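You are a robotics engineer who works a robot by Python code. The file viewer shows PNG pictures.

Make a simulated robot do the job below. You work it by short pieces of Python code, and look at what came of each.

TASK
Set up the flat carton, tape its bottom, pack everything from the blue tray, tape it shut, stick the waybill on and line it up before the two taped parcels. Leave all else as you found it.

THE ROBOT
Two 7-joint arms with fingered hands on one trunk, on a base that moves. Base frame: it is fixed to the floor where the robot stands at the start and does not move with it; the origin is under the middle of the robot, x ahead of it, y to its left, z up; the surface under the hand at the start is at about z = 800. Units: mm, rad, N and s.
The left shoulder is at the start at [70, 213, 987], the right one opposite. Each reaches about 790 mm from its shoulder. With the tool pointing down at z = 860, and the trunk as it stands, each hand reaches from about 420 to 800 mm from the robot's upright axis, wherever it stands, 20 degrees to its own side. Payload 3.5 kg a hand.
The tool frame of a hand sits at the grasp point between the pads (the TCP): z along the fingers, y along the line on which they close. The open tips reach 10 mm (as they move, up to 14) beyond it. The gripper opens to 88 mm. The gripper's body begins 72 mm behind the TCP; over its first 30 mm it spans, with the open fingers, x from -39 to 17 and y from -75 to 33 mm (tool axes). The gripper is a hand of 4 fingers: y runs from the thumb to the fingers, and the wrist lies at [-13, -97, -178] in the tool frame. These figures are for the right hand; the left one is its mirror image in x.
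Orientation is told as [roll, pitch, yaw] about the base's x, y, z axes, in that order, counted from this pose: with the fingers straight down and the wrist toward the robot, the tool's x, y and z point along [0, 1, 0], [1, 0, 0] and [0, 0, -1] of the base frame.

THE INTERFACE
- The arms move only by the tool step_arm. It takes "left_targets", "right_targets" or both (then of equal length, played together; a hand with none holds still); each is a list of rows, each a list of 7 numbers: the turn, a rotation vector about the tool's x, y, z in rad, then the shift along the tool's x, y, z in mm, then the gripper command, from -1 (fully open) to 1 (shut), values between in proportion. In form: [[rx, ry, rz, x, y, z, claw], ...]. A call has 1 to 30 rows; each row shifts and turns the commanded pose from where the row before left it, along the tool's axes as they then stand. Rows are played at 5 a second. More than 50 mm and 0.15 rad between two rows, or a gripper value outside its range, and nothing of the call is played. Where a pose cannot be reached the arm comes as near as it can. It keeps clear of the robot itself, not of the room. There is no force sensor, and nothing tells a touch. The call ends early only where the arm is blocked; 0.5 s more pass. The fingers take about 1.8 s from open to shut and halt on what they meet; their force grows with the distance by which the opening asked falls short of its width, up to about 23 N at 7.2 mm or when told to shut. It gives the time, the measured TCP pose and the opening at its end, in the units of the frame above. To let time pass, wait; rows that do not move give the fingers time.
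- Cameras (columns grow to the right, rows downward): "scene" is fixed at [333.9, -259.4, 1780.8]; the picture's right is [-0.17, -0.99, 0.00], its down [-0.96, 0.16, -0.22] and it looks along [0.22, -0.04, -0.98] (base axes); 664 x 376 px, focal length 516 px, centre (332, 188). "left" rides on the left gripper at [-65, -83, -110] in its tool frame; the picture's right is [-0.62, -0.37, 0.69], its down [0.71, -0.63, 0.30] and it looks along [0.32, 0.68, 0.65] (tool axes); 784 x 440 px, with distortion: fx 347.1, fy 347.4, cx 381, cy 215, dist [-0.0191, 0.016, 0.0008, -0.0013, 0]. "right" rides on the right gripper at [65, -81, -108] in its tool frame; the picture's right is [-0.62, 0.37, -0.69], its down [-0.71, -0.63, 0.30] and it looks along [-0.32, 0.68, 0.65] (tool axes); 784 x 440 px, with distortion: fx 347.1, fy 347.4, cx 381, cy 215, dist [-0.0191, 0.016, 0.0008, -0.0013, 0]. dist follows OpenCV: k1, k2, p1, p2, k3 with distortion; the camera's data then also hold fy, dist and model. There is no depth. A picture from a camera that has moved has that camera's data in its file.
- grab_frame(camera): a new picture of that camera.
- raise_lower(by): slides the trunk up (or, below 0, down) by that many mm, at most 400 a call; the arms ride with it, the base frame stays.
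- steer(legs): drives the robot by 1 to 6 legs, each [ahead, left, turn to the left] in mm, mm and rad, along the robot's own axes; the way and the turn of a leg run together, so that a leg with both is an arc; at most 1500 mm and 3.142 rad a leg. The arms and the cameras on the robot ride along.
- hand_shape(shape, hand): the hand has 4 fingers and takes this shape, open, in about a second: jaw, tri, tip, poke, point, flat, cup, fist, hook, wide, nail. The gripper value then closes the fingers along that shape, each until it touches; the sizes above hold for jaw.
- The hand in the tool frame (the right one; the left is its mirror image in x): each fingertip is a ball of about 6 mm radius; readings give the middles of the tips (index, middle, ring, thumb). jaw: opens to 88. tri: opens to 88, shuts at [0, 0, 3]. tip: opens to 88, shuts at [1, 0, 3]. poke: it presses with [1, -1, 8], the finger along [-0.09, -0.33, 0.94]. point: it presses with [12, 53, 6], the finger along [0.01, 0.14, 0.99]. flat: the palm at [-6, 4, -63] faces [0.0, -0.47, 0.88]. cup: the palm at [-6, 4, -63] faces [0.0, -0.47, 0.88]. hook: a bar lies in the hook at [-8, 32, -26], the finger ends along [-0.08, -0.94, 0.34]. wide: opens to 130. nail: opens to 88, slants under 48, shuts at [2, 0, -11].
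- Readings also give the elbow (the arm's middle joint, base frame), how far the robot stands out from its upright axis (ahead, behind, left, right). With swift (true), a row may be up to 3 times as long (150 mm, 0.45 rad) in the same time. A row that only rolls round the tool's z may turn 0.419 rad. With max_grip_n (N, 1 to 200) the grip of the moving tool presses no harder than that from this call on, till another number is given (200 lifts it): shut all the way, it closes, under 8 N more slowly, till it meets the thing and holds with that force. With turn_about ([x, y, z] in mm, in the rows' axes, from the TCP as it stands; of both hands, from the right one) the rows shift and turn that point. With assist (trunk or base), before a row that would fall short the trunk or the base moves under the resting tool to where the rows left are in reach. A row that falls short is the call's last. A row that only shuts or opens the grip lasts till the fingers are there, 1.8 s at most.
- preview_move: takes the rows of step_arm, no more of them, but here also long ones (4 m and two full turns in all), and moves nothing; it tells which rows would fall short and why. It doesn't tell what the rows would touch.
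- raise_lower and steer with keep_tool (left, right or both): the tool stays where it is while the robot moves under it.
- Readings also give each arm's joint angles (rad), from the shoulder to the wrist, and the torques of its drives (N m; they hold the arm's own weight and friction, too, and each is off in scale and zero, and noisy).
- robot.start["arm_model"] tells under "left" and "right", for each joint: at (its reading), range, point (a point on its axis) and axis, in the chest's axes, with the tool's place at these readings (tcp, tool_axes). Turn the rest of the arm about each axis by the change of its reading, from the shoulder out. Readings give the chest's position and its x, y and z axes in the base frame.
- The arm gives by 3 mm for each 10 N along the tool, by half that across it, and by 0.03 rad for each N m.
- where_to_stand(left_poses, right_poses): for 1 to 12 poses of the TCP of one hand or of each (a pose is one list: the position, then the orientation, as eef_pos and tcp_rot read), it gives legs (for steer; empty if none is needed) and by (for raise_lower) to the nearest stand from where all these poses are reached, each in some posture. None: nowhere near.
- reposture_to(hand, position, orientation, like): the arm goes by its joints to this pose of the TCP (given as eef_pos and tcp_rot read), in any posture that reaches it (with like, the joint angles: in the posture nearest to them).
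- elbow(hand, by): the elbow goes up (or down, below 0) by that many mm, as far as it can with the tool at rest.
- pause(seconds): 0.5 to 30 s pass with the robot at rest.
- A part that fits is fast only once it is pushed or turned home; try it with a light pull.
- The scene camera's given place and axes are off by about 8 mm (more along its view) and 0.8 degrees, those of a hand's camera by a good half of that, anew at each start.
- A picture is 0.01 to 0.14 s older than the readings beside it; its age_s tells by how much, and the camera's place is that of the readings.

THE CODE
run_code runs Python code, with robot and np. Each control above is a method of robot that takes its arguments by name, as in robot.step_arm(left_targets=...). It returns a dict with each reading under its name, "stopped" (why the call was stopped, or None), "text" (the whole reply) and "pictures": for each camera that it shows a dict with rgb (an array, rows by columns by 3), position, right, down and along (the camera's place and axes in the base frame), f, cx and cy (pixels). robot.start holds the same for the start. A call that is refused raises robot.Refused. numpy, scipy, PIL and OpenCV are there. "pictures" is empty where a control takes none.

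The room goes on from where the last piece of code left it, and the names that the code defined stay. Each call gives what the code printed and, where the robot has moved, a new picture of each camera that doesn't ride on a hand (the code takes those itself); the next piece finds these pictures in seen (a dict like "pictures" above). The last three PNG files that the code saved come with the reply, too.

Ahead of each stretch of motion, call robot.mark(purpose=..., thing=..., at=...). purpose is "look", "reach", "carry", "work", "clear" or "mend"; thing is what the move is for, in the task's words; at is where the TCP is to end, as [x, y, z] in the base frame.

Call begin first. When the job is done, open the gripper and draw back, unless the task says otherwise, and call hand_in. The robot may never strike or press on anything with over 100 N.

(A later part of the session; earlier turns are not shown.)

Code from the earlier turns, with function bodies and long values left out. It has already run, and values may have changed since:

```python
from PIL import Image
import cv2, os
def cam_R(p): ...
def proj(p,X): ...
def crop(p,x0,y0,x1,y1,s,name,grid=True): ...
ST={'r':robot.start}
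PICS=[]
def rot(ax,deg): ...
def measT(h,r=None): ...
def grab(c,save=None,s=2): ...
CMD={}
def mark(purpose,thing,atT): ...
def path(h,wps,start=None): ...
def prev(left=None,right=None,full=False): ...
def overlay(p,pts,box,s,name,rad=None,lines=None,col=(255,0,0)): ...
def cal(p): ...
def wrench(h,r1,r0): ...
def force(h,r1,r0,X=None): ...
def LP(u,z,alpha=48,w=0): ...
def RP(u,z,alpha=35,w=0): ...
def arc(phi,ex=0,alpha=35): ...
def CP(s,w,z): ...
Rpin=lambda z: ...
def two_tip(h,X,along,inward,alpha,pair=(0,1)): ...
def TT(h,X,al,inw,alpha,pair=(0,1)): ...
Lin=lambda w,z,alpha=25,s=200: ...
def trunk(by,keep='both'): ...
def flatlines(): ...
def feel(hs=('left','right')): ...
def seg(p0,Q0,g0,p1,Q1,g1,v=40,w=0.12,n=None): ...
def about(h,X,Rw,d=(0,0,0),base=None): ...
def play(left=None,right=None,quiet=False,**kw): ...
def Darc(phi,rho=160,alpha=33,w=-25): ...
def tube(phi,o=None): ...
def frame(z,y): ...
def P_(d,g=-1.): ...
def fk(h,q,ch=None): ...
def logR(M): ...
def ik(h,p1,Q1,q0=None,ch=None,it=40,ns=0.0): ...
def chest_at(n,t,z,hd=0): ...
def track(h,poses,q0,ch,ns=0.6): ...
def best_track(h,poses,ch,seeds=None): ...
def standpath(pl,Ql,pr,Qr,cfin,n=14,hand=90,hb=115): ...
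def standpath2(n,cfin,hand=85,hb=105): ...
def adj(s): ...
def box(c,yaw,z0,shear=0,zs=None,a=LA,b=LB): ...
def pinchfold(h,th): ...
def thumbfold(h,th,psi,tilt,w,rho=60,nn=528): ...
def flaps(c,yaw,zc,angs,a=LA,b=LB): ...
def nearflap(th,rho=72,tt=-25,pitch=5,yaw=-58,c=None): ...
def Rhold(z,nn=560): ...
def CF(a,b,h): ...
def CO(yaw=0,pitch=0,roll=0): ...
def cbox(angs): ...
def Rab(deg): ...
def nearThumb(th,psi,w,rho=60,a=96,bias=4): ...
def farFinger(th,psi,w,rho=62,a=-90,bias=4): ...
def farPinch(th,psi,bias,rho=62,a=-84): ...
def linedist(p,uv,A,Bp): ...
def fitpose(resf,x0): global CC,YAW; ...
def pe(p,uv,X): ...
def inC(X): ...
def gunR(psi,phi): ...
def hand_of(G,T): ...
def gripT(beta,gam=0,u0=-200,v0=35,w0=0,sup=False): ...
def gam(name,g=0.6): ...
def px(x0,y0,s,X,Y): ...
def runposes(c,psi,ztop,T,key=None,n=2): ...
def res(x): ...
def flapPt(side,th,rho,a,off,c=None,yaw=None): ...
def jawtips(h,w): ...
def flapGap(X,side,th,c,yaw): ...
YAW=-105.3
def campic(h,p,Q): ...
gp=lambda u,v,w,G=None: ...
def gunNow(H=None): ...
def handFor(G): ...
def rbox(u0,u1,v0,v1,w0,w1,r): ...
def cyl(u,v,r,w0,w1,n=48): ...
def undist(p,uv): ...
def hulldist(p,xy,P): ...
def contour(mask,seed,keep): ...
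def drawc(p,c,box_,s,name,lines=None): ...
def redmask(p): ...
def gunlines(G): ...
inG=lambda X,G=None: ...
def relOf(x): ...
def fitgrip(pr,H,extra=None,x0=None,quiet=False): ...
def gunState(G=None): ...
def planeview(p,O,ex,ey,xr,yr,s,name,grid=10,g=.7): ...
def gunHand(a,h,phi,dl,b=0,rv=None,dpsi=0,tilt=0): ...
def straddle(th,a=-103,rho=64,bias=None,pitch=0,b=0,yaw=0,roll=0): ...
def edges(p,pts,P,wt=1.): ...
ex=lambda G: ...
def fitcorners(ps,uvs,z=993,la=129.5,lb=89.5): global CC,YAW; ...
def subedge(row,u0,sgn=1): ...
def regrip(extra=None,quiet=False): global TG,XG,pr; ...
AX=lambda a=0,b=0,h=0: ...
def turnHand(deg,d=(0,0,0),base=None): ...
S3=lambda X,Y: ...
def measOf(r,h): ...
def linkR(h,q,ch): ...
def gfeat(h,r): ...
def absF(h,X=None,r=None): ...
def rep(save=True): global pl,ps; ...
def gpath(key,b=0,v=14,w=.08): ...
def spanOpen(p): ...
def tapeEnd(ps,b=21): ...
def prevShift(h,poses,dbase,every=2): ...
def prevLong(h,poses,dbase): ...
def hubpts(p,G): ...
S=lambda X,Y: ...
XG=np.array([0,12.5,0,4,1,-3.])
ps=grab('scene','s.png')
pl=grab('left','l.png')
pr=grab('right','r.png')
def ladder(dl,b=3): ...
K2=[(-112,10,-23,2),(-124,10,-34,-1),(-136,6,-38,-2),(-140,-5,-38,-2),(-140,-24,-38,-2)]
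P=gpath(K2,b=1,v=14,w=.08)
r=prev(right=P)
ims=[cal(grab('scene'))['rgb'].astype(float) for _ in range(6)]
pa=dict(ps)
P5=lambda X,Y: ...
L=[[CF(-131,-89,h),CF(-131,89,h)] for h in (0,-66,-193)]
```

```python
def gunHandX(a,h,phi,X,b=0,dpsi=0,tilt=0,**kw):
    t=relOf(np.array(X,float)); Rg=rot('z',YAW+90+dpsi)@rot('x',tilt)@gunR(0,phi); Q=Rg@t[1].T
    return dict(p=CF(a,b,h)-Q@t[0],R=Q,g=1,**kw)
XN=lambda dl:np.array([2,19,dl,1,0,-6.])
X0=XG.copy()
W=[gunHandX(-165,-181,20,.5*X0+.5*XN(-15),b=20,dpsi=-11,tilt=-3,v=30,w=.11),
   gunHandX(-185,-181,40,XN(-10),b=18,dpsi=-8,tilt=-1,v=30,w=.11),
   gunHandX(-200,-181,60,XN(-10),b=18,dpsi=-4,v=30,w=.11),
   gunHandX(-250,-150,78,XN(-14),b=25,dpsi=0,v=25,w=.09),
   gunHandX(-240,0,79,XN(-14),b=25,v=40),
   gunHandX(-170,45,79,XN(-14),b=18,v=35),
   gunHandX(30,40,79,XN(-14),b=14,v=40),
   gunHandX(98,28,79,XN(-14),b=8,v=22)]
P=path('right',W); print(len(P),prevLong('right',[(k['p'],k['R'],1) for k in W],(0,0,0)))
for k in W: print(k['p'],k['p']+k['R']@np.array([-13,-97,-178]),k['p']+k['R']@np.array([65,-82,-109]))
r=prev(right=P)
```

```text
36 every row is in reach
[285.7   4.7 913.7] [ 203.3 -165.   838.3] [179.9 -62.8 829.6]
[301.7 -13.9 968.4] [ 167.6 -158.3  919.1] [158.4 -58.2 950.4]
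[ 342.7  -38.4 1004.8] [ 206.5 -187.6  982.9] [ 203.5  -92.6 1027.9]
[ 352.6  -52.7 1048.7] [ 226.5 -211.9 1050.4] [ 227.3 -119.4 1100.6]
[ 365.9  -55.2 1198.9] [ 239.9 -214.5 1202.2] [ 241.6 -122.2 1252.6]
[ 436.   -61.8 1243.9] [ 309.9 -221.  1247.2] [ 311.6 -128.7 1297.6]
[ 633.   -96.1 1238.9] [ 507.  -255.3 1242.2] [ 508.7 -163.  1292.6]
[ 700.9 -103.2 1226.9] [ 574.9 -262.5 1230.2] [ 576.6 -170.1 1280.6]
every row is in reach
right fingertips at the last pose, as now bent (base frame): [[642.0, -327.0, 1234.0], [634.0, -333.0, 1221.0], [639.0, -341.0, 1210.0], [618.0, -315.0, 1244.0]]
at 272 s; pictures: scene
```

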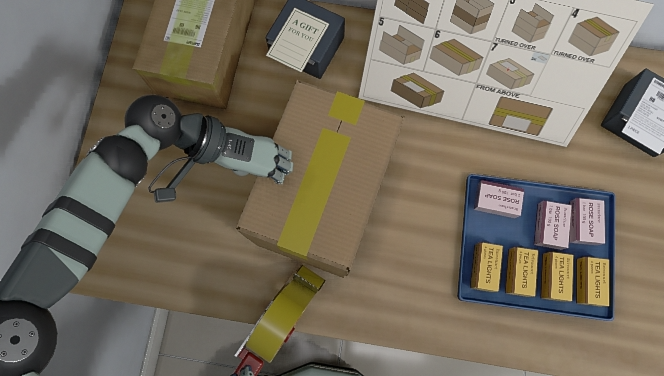

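```python
P=path('right',W[:4]); mark('mend','stand the tape gun up again',P[-1][0]); play(right=P); rep(); print(ST['r']['right_fingertips']); overlay(ps,None,(160,120,440,376),3,'s.png',lines=gunlines(gunNow())); overlay(pr,None,(0,0,784,440),1.5,'r.png',lines=gunlines(gunNow()))
```

```text
left [ 587.7   -5.7 1005.2] rpy [  0.9 -14.2 -90.1] w 6.6 jaw elb [ 323.3  179.7 1255.2]  err [ 4.2 -0.4  8.7] [-0.1 -0.3  0.1]
right [ 352.2  -52.6 1048.6] rpy [ 69.2 -26.5  -5.8] w 12.2 jaw elb [ 227.9 -475.6  998.9]  err [-0.4  0.  -0.1] [-0.1  0.3 -0.1]
t 277.2 base [-16.469, -151.918, -0.001] chest z 1213.0 stopped None
grip [  4.1  16.2 -24.6   1.    0.8  -4.9] | roller abh [-285.9   31.3 -147.5] psi -15.5 phi 88.1 tilt 2.1 hub res 0.2
F hand (a,-b,z) [ 0.3 -2.4  6.2] left [  0.5  -0.  -15.7]
[[4.2, 14.7, 3.4], [-11.9, 8.0, -0.3], [-23.4, 4.9, -1.0], [10.4, -13.0, 2.3]]
at 277 s; pictures: scene, l.png, s.png, r.png
```

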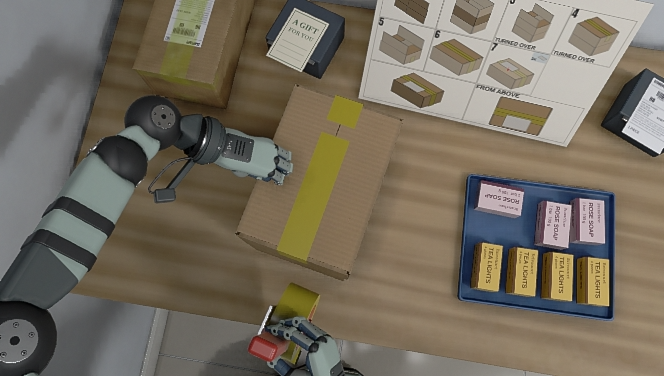

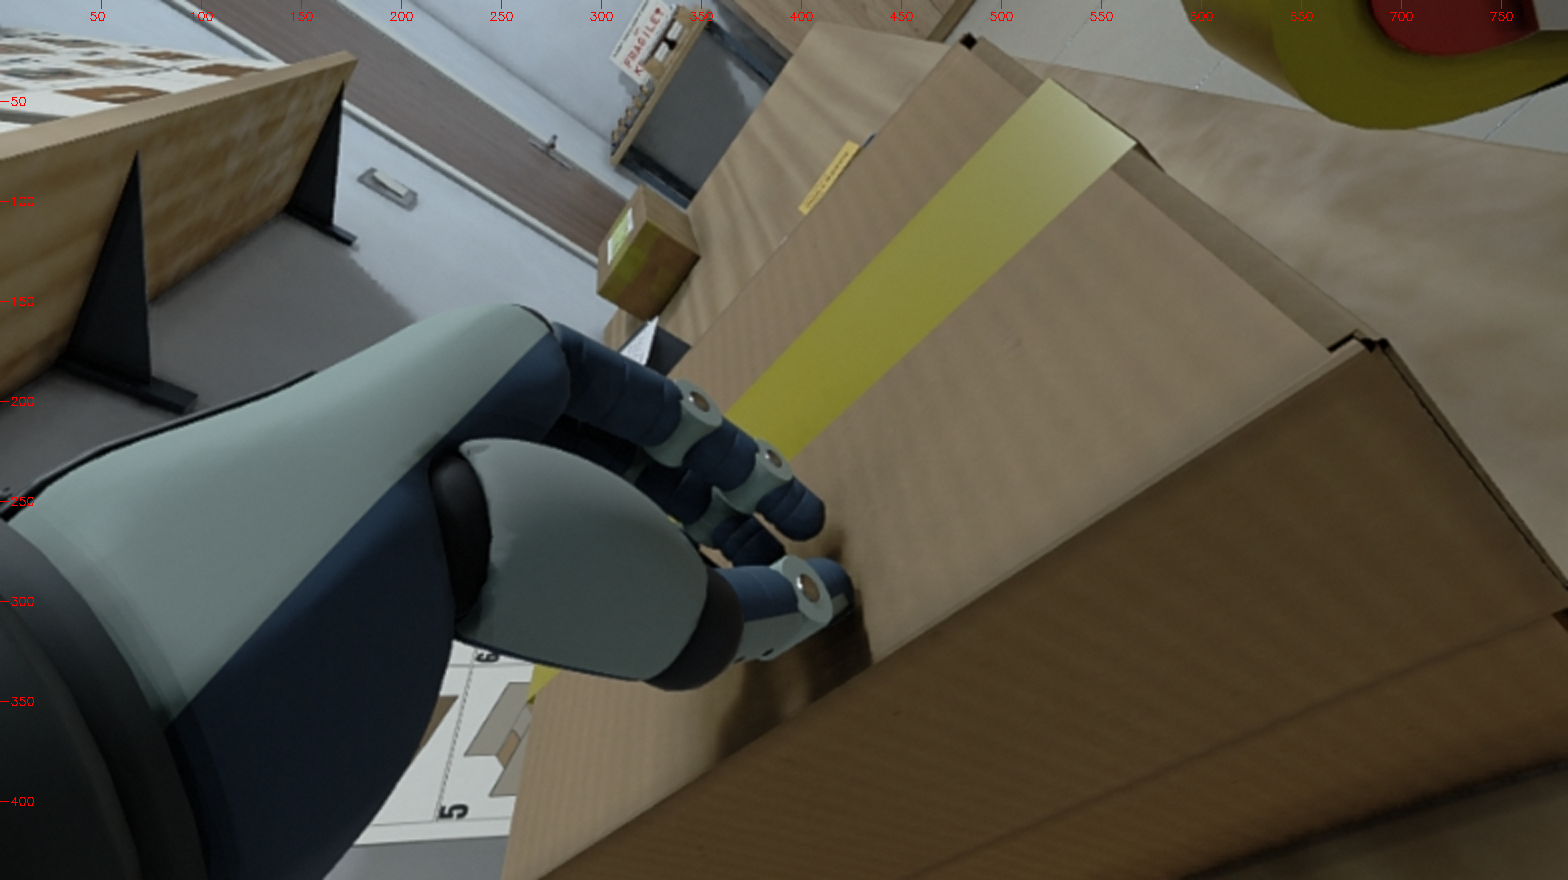

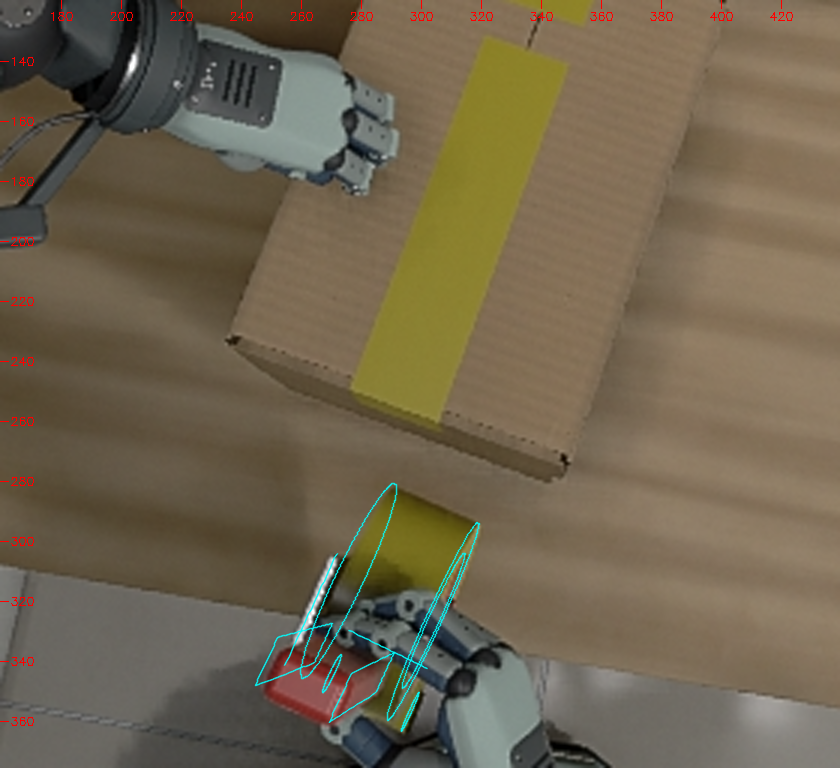

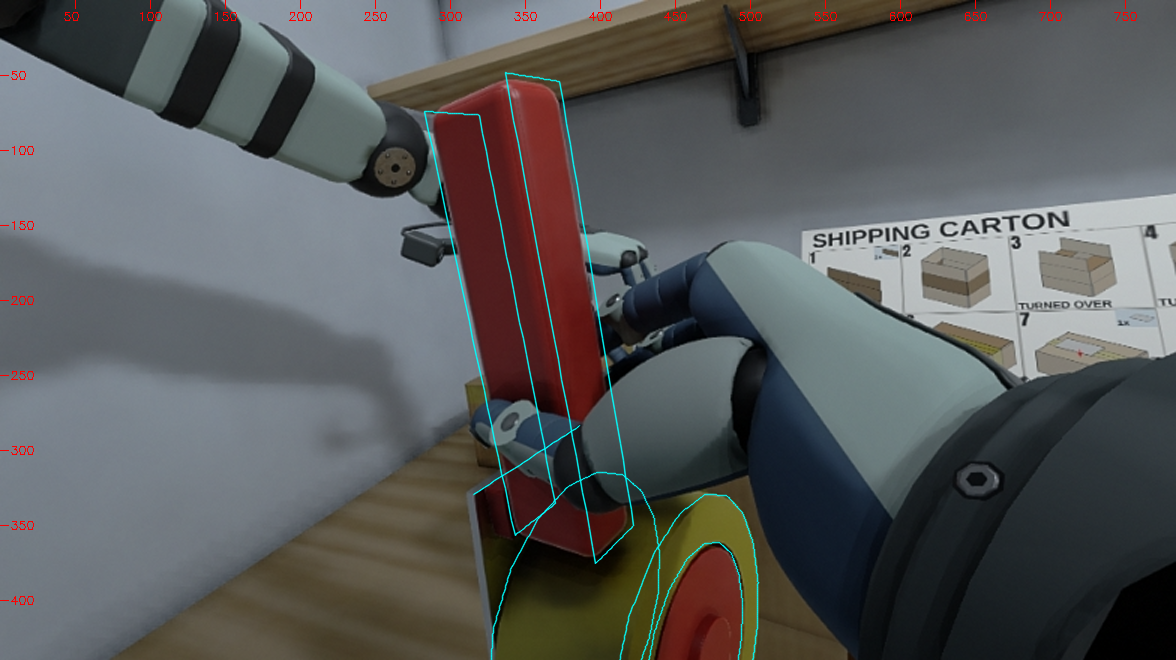

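```python
def autocorners(ps,z=993,la=129.5,lb=89.5,rad=7,use=(1,1,1,1)):
    g=cv2.cvtColor(ps['rgb'],cv2.COLOR_RGB2GRAY).astype(float); d=cv2.GaussianBlur(g,(0,0),.7)-cv2.GaussianBlur(g,(0,0),3); out=[]
    for (sa,sb),u in zip([(1,-1),(1,1),(-1,1),(-1,-1)],use):
        q=np.round(proj(ps,np.array([CF(sa*la,sb*lb,0)]))[0]).astype(int); w=d[q[1]-rad:q[1]+rad+1,q[0]-rad:q[0]+rad+1]; j=np.unravel_index(w.argmin(),w.shape)
        out.append((q[0]-rad+j[1],q[1]-rad+j[0]) if u else None)
    print(out); fitcorners(ps,out,z,la-2,lb-2)
autocorners(ps)
XH=lambda dl:np.array([3,17.5,dl,1,.5,-5.])
W=[gunHandX(-250,0,81,XH(-14),b=25,v=40),gunHandX(-170,45,78,XH(-9),b=18,v=35),gunHandX(30,40,77,XH(-6),b=14,v=40),gunHandX(98,26,77,XH(-6),b=3,v=22)]
P=path('right',W); r=prev(right=P)
if 'every row is in reach' in r['text']:
    mark('carry','tape gun to the last bare spot of the bottom seam',P[-1][0]); play(right=P); rep(False); overlay(ps,None,(220,20,460,300),3,'s.png',lines=gunlines(gunNow())+[[CF(-131,0,0),CF(131,0,0)]])
```

```text
[(np.int64(297), np.int64(85)), (np.int64(400), np.int64(119)), (np.int64(347), np.int64(272)), (np.int64(238), np.int64(233))]
CC [605.6 -78.9 993. ] YAW -100.5 res [-1.6 -0.4 -1.3  0.9  1.5  0.   1.4 -0.5]
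right hand would fall short: row 4 (row 4: joint 4 at its end (1 is at the shoulder); short by 13.0 mm and 0.0 rad; another posture of the arm reaches the last pose; with assist the robot looks for a place from which the rows are in reach)
right fingertips at the last pose, as now bent (base frame): [[635.0, -316.0, 1231.0], [630.0, -323.0, 1215.0], [628.0, -327.0, 1204.0], [609.0, -304.0, 1228.0]]
at 277 s; pictures: scene
```

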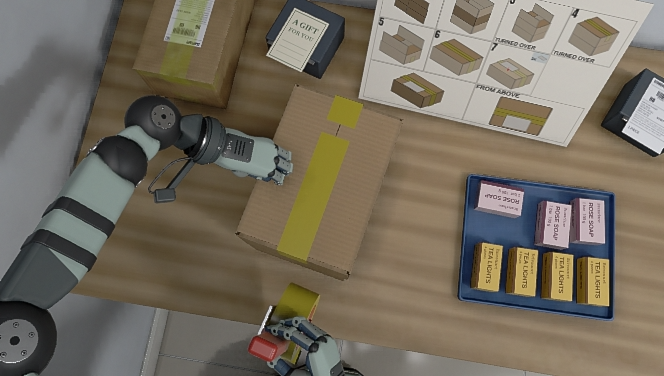

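```python
W=[gunHandX(-245,-70,82,XH(-17),b=10,v=40),gunHandX(-205,-5,80,XH(-13),b=8,v=40),gunHandX(-150,42,78,XH(-9),b=14,v=35),gunHandX(30,40,77,XH(-6),b=14,v=40),gunHandX(98,26,77,XH(-6),b=3,v=22)]
P=path('right',W); r=prev(right=P)
if 'every row is in reach' in r['text']:
    mark('carry','tape gun to the last bare spot of the bottom seam',P[-1][0]); play(right=P); rep(False); overlay(ps,None,(220,20,460,300),3,'s.png',lines=gunlines(gunNow())+[[CF(-131,0,0),CF(131,0,0)]])
```

```text
every row is in reach
right fingertips at the last pose, as now bent (base frame): [[635.0, -316.0, 1231.0], [630.0, -323.0, 1215.0], [628.0, -327.0, 1204.0], [609.0, -304.0, 1228.0]]
left [ 585.7   -4.3 1005.9] rpy [  0.8 -14.2 -90.1] w 6.4 jaw elb [ 321.9  181.1 1256.8]  err [2.2 1.1 9.4] [-0.1 -0.3  0.1]
right [ 690.8  -95.4 1220.8] rpy [ 71.2 -19.8  -5.6] w 12.9 jaw elb [ 338.5 -443.5 1204.5]  err [ 1.6 -0.6 -3.3] [-0.2  0.   0.3]
t 280.8 base [-16.469, -151.918, -0.001] chest z 1212.1 stopped None
grip [  3.   19.7 -20.2   2.4  -1.2  -6.3] | roller abh [50.  -5.2 23.5] psi -12.0 phi 91.0 tilt -2.0 hub res 0.2
F hand (a,-b,z) [1.4 1.4 5.6] left [  3.4  -0.2 -16.4]
at 281 s; pictures: scene, s.png
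```

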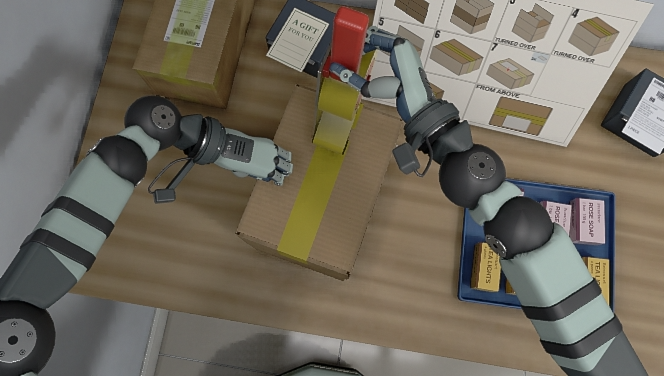

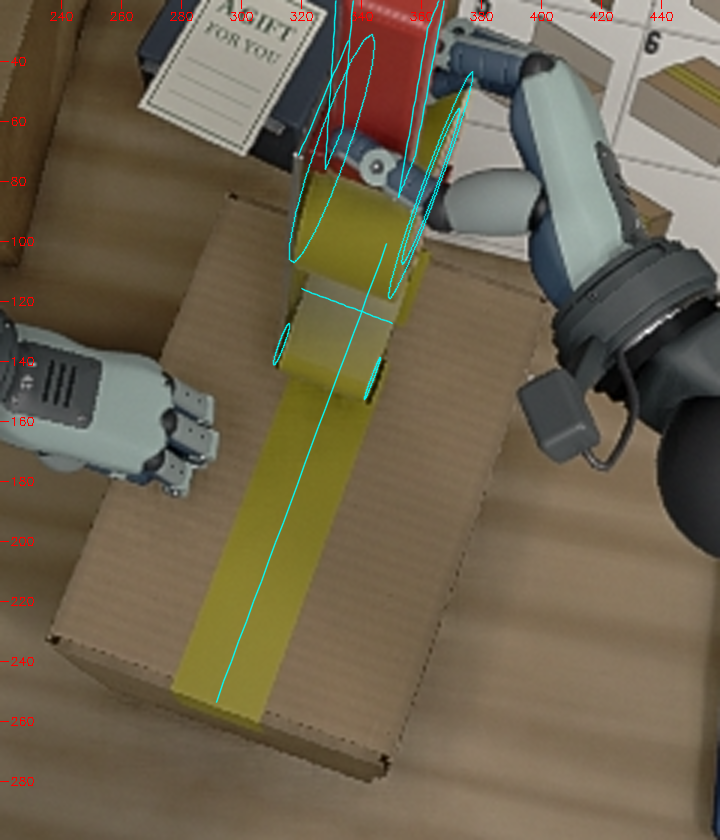

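```python
X=XG.copy(); X[2]=-22
P=path('right',[gunHandX(104,19,78,X,b=2,v=12,w=.08)]); r=prev(right=P)
if 'every row is in reach' in r['text']:
    mark('reach','last bare spot of the bottom seam',P[-1][0]); play(right=P); rep(False)
```

```text
every row is in reach
right fingertips at the last pose, as now bent (base frame): [[641.0, -317.0, 1229.0], [640.0, -327.0, 1215.0], [641.0, -333.0, 1204.0], [616.0, -308.0, 1217.0]]
left [ 585.7   -4.7 1005.6] rpy [  0.8 -14.2 -90.1] w 8.3 jaw elb [ 321.9  181.1 1256.8]  err [2.2 0.6 9.1] [-0.1 -0.3  0.1]
right [ 700.2  -97.  1218.1] rpy [ 66.8 -34.4  -2. ] w 12.8 jaw elb [ 343.7 -439.4 1197.8]  err [ 2.4 -1.2 -1.3] [-0.  -0.1 -0. ]
t 282.0 base [-16.469, -151.918, -0.001] chest z 1212.2 stopped None
grip [  1.6  20.4 -29.7   0.6  -3.3  -6.5] | roller abh [77.4  0.8 18.3] psi -10.3 phi 85.6 tilt -0.4 hub res 0.2
F hand (a,-b,z) [1.3 2.1 5.6] left [  2.8   0.6 -15.5]
at 282 s; pictures: scene
```

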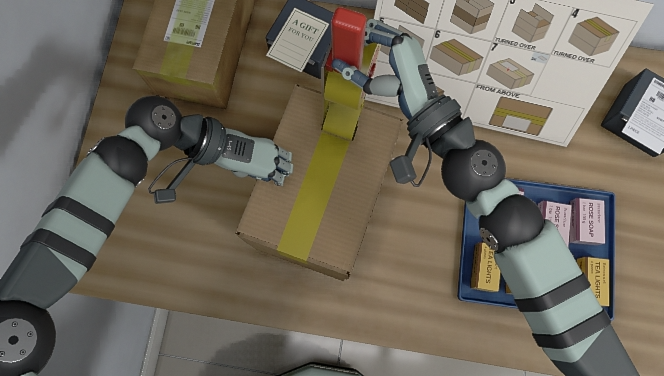

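```python
P=path('right',[dict(d=AX(20,0,-4),v=10),dict(d=AX(0,0,-12),v=6),gunHandX(42,8.5,61,XH(-2),b=2,v=14)]); r=prev(right=P)
if 'every row is in reach' in r['text']:
    mark('work','roll tape over the last bare spot',P[-1][0]); play(right=P); rep(False); overlay(ps,None,(220,20,460,300),3,'s.png',lines=gunlines(gunNow())+[[CF(-131,0,0),CF(131,0,0)]])
```

```text
every row is in reach
right fingertips at the last pose, as now bent (base frame): [[537.0, -259.0, 1205.0], [533.0, -266.0, 1192.0], [533.0, -273.0, 1178.0], [511.0, -247.0, 1197.0]]
left [ 585.6   -4.8 1005.5] rpy [  0.8 -14.2 -90.1] w 8.7 jaw elb [ 319.9  178.2 1256.3]  err [2.1 0.5 9. ] [-0.1 -0.3  0.1]
right [ 580.8  -72.9 1195.9] rpy [ 70.4 -31.3  -5.9] w 13.0 jaw elb [ 317.2 -492.6 1163.5]  err [1.3 0.5 0.7] [-0.1  0.5  0.2]
t 285.7 base [-16.469, -151.918, -0.001] chest z 1213.4 stopped None
grip [  0.3  15.8 -43.6  -2.4  -3.8  -4.2] | roller abh [-105.3    1.3   13.7] psi -14.2 phi 102.8 tilt 1.6 hub res 0.3
F hand (a,-b,z) [ 1.9  2.9 -0.6] left [  2.5   0.1 -15.4]
at 286 s; pictures: scene, s.png
```

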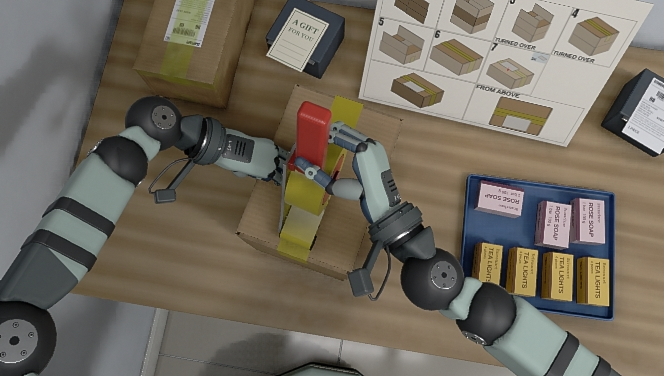

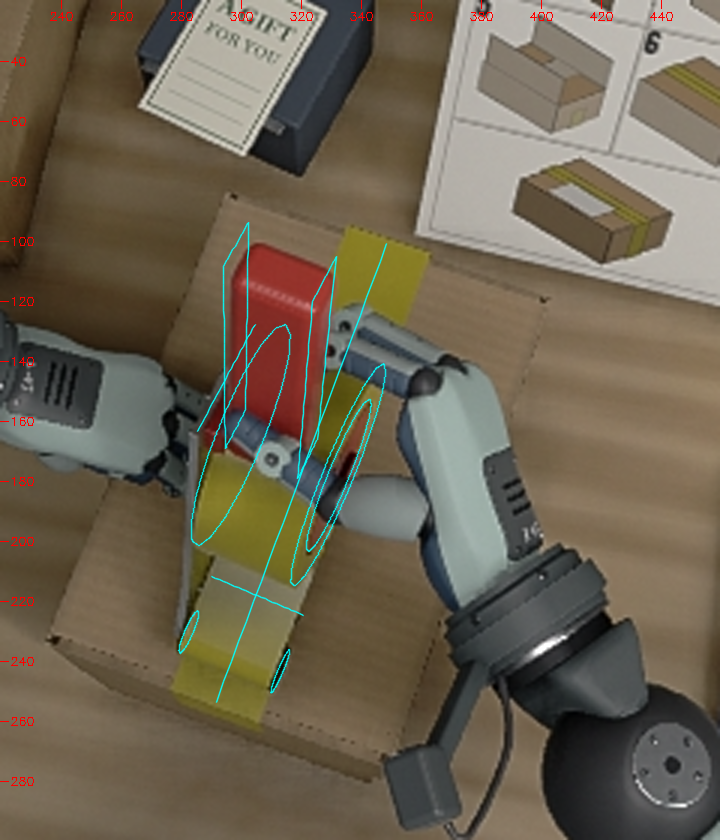

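```python
overlay(ps,None,(300,85,390,165),10,'s.png',lines=[[CF(a,-35,0),CF(a,35,0)] for a in (131,87,65,43)])
```

```text
at 286 s; pictures: s.png
```

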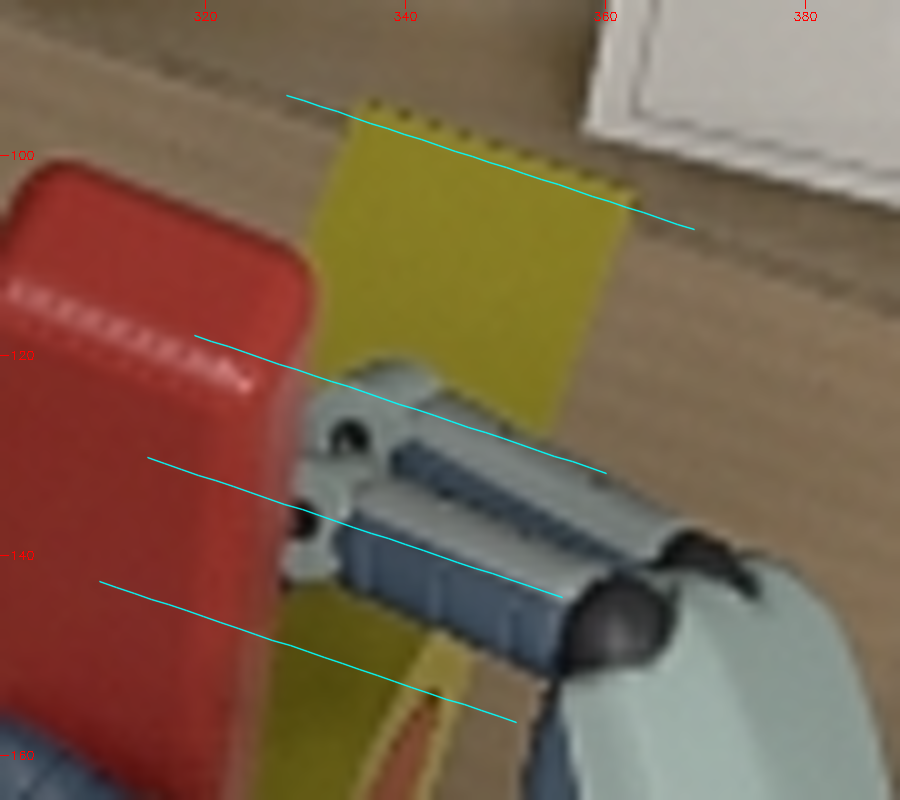

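```python
k=turnHand(10,(0,25,38)); P=path('right',[dict(**k,v=14),dict(d=AX(0,85,5),v=30)]); r=prev(right=P)
if 'every row is in reach' in r['text']:
    mark('carry','tape gun off the carton',P[-1][0]); play(right=P); rep(True); crop(ps,220,40,460,300,4,'s.png')
```

```text
every row is in reach
right fingertips at the last pose, as now bent (base frame): [[484.0, -356.0, 1246.0], [478.0, -362.0, 1235.0], [477.0, -368.0, 1219.0], [458.0, -342.0, 1247.0]]
left [ 585.7   -4.8 1005.8] rpy [  0.8 -14.2 -90.1] w 7.3 jaw elb [ 321.   179.1 1258.9]  err [2.2 0.5 9.3] [-0.1 -0.3  0.1]
right [ 559.8 -181.9 1237.2] rpy [ 71.3 -22.   -6.4] w 14.1 jaw elb [ 261.8 -578.4 1201.9]  err [ 0.3 -0.2 -1. ] [-0.1 -0.1  0.1]
t 287.7 base [-16.469, -151.918, -0.001] chest z 1214.6 stopped None
grip [  0.3  19.6 -20.6   4.9  -0.8  -5.9] | roller abh [-56.7 106.7  37.1] psi -10.2 phi 89.6 tilt -1.8 hub res 0.2
F hand (a,-b,z) [1.2 0.7 5.5] left [  2.7  -0.2 -15.6]
at 288 s; pictures: scene, l.png, s.png
```

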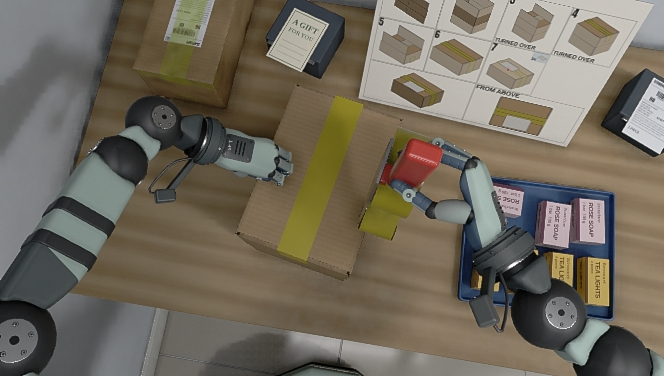

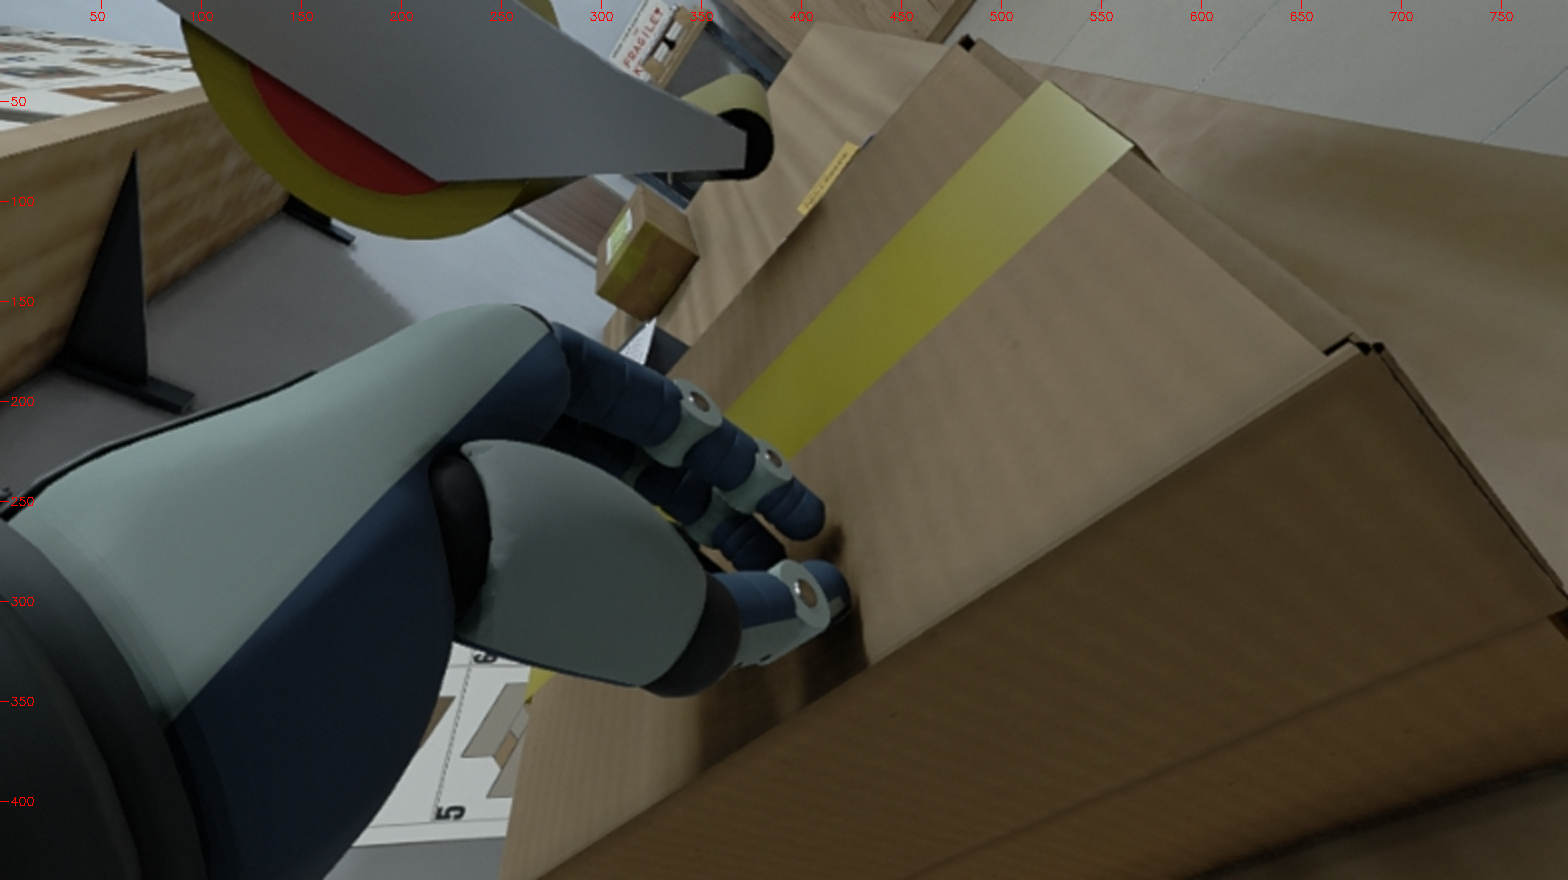

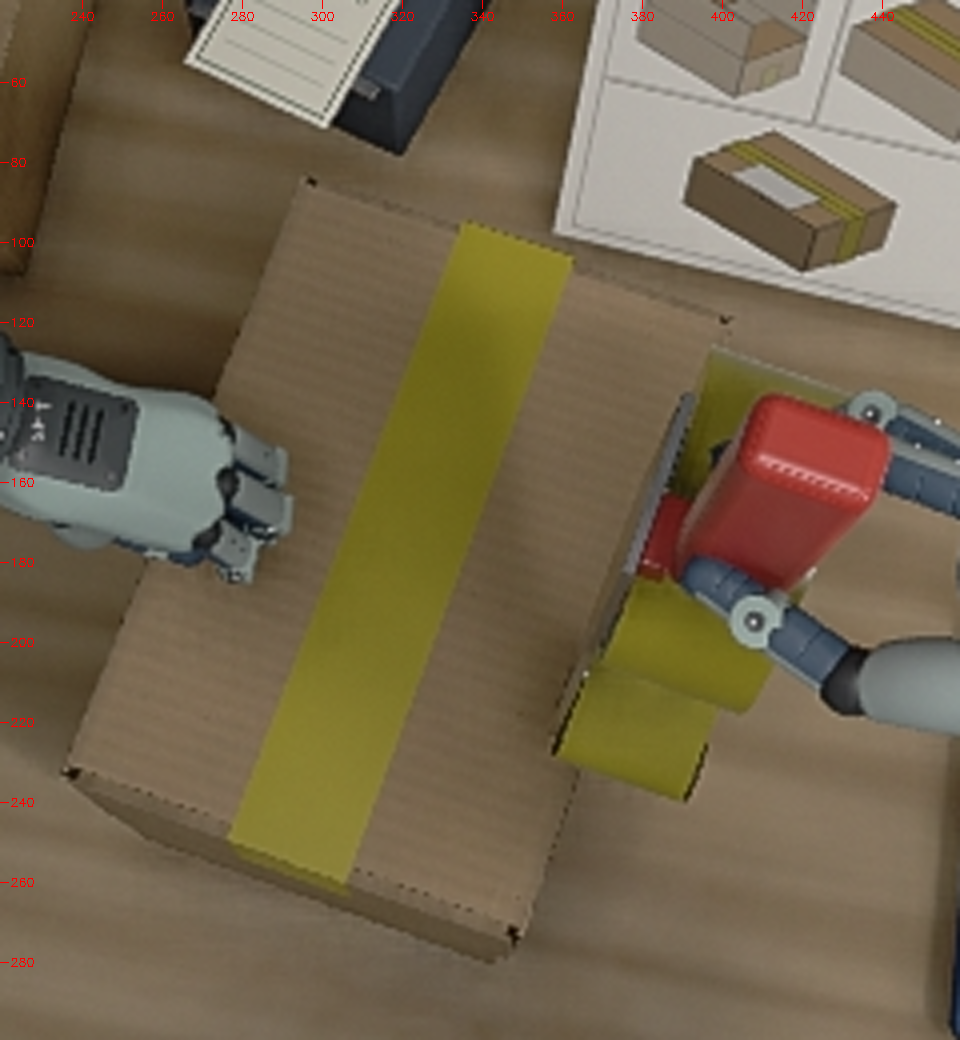

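```python
ims=[cal(grab('left'))['rgb'].astype(float) for _ in range(6)]; pa=dict(pl); pa['rgb']=np.mean(ims,0).astype(np.uint8)
crop(pa,240,320,300,380,14,'l.png'); gam('l.png',.7)
print(inC(pl['position']), inC(cal(grab('right'))['position']))
ims=[cal(grab('scene'))['rgb'].astype(float) for _ in range(6)]; pb=dict(ps); pb['rgb']=np.mean(ims,0).astype(np.uint8)
crop(pb,315,80,385,125,14,'s2.png'); gam('s2.png',.7)
```

```text
[-116.8 -160.3   98.1] [-135.7  210.2  303.6]
at 288 s; pictures: l.png, s2.png
```

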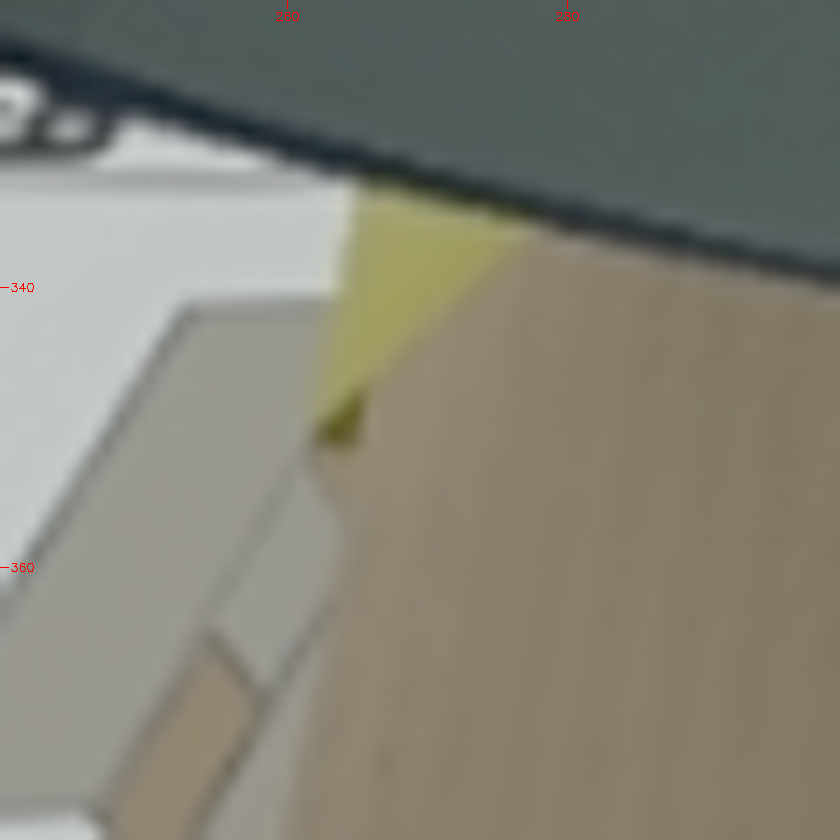

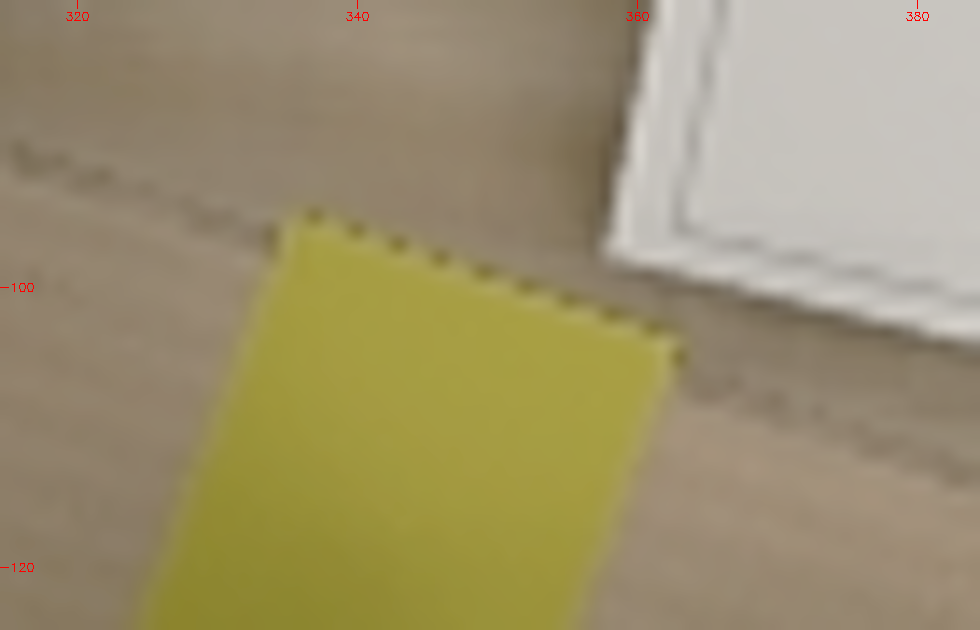

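```python
crop(pa,260,0,480,200,5,'l.png'); gam('l.png',.7)
pr=cal(grab('right','r.png'))
# which earlier pictures see the two parcels best
for nm,X in (('left parcel',[890,225,900]),('right parcel',[830,-1050,880])):
    out=[]
    for p in PICS:
        if p['cam']=='scene': continue
        Xc=(np.array(X)-p['position'])@cam_R(p)
        if Xc[2]>50 and abs(Xc[0]/Xc[2])<.95 and abs(Xc[1]/Xc[2])<.5: out.append((p['id'],p['cam'][0],int(np.linalg.norm(Xc)),int(p['position'][2])))
    print(nm,len(out),sorted(out,key=lambda x:x[2])[:25])
```

```text
left parcel 52 [(20, 'l', 485, 916), (16, 'l', 486, 917), (18, 'l', 487, 915), (13, 'l', 489, 942), (50, 'r', 535, 993), (104, 'l', 539, 1064), (109, 'l', 540, 1065), (111, 'l', 540, 1065), (25, 'r', 542, 933), (94, 'r', 565, 1093), (51, 'l', 566, 882), (97, 'r', 566, 1091), (99, 'r', 566, 1091), (91, 'r', 592, 1094), (43, 'r', 593, 1046), (88, 'r', 594, 1094), (156, 'r', 597, 1235), (195, 'r', 598, 1253), (53, 'r', 616, 1047), (42, 'l', 620, 881), (36, 'l', 627, 882), (39, 'l', 627, 882), (45, 'r', 627, 1046), (33, 'l', 629, 891), (198, 'r', 630, 1300)]
right parcel 61 [(125, 'r', 505, 1093), (8, 'r', 754, 1176), (10, 'r', 754, 1176), (4, 'r', 838, 1065), (101, 'r', 991, 1219), (110, 'r', 1031, 1100), (112, 'r', 1037, 1117), (115, 'r', 1052, 1142), (126, 'l', 1059, 1207), (128, 'l', 1059, 1206), (130, 'l', 1059, 1206), (132, 'l', 1059, 1206), (134, 'l', 1059, 1206), (136, 'l', 1059, 1206), (146, 'l', 1166, 1110), (141, 'l', 1167, 1111), (151, 'l', 1177, 1110), (161, 'l', 1177, 1109), (164, 'l', 1177, 1109), (166, 'l', 1181, 1122), (80, 'l', 1199, 1077), (148, 'l', 1199, 1182), (77, 'l', 1201, 1137), (83, 'l', 1210, 1124), (86, 'l', 1210, 1124)]
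at 288 s; pictures: l.png, r.png
```

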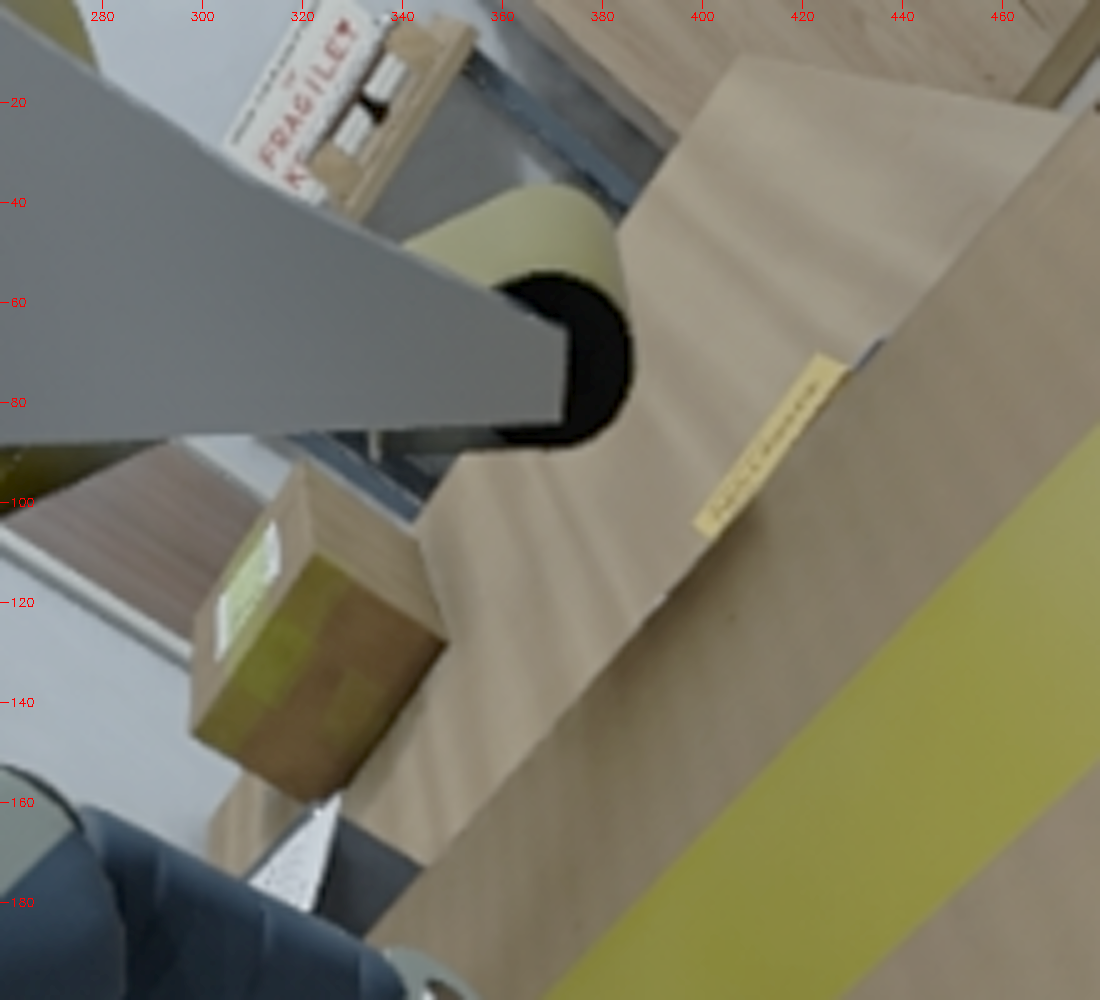

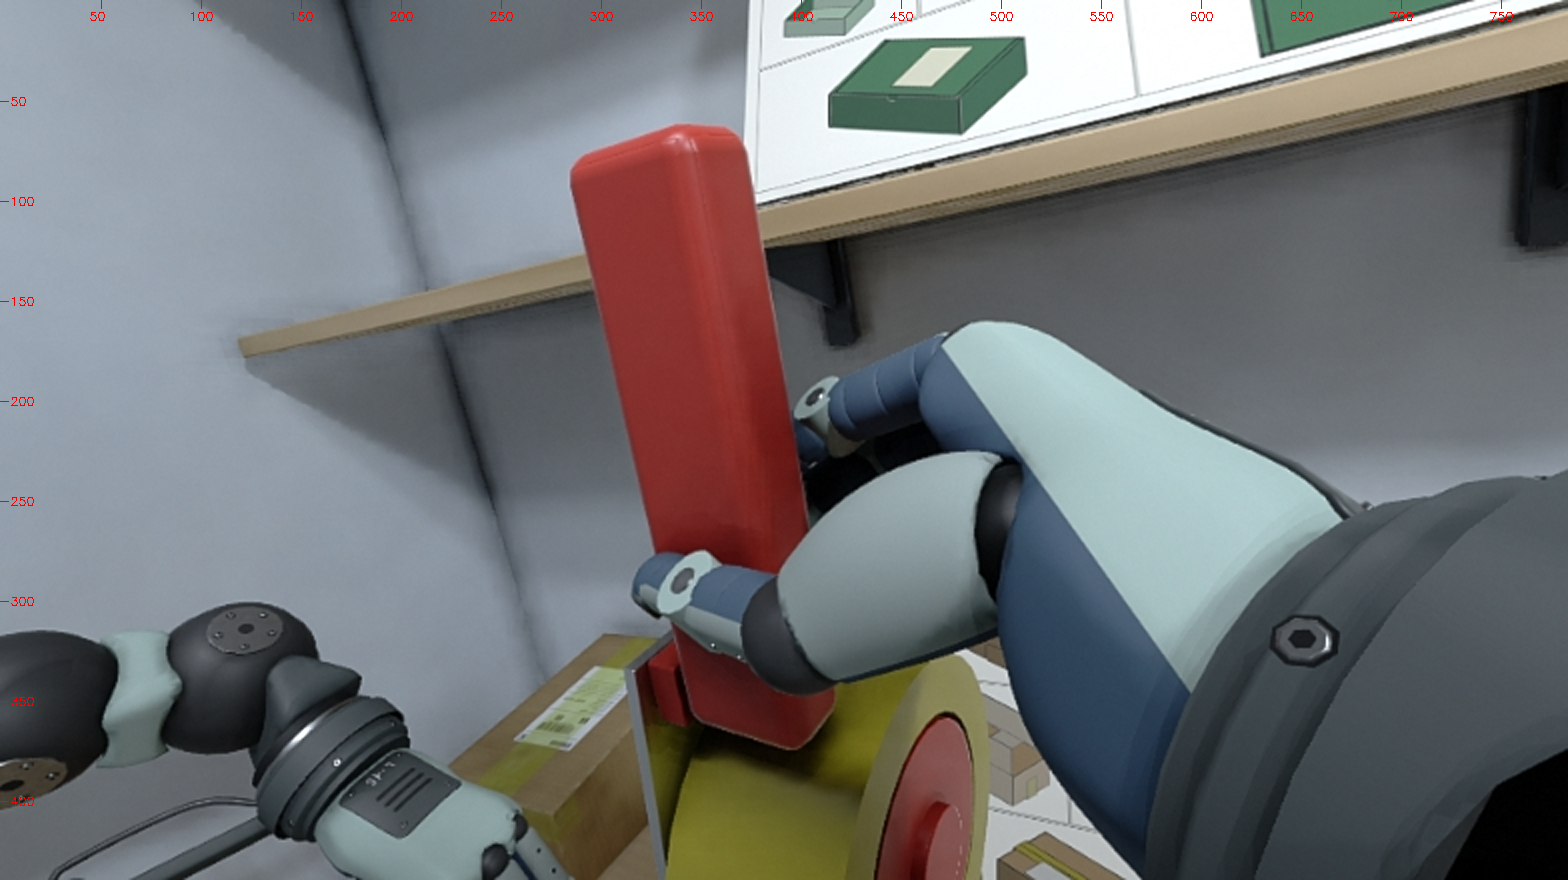

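```python
def sheet(ids,name,cols=2,g=.75):
    ims=[]
    for i in ids:
        im=((PICS[i]['rgb']/255.)**g*255).astype(np.uint8).copy(); im=cv2.resize(im,(784,440)); cv2.putText(im,str(i),(8,30),0,1,(255,0,0),2); ims.append(im)
    while len(ims)%cols: ims.append(ims[0]*0)
    Image.fromarray(np.vstack([np.hstack(ims[i:i+cols]) for i in range(0,len(ims),cols)])).save(name)
sheet([125,8,4,101,110,126],'a.png')
# pictures by viewing direction
D=[(p['id'],p['cam'][0],int(np.degrees(np.arctan2(p['along'][1],p['along'][0]))),int(np.degrees(np.arcsin(p['along'][2])))) for p in PICS if p['cam']!='scene']
print([d for d in D if abs(d[2])>75 and d[3]>-55])
```

```text
[(6, 'r', -105, -40), (68, 'r', 79, -46), (69, 'l', -80, -45), (71, 'r', 83, -46), (72, 'l', -84, -46), (141, 'l', -79, -40), (146, 'l', -79, -41), (148, 'l', -80, -38), (151, 'l', -80, -40), (161, 'l', -79, -40), (164, 'l', -79, -40), (166, 'l', -80, -40)]
at 288 s; pictures: a.png
```

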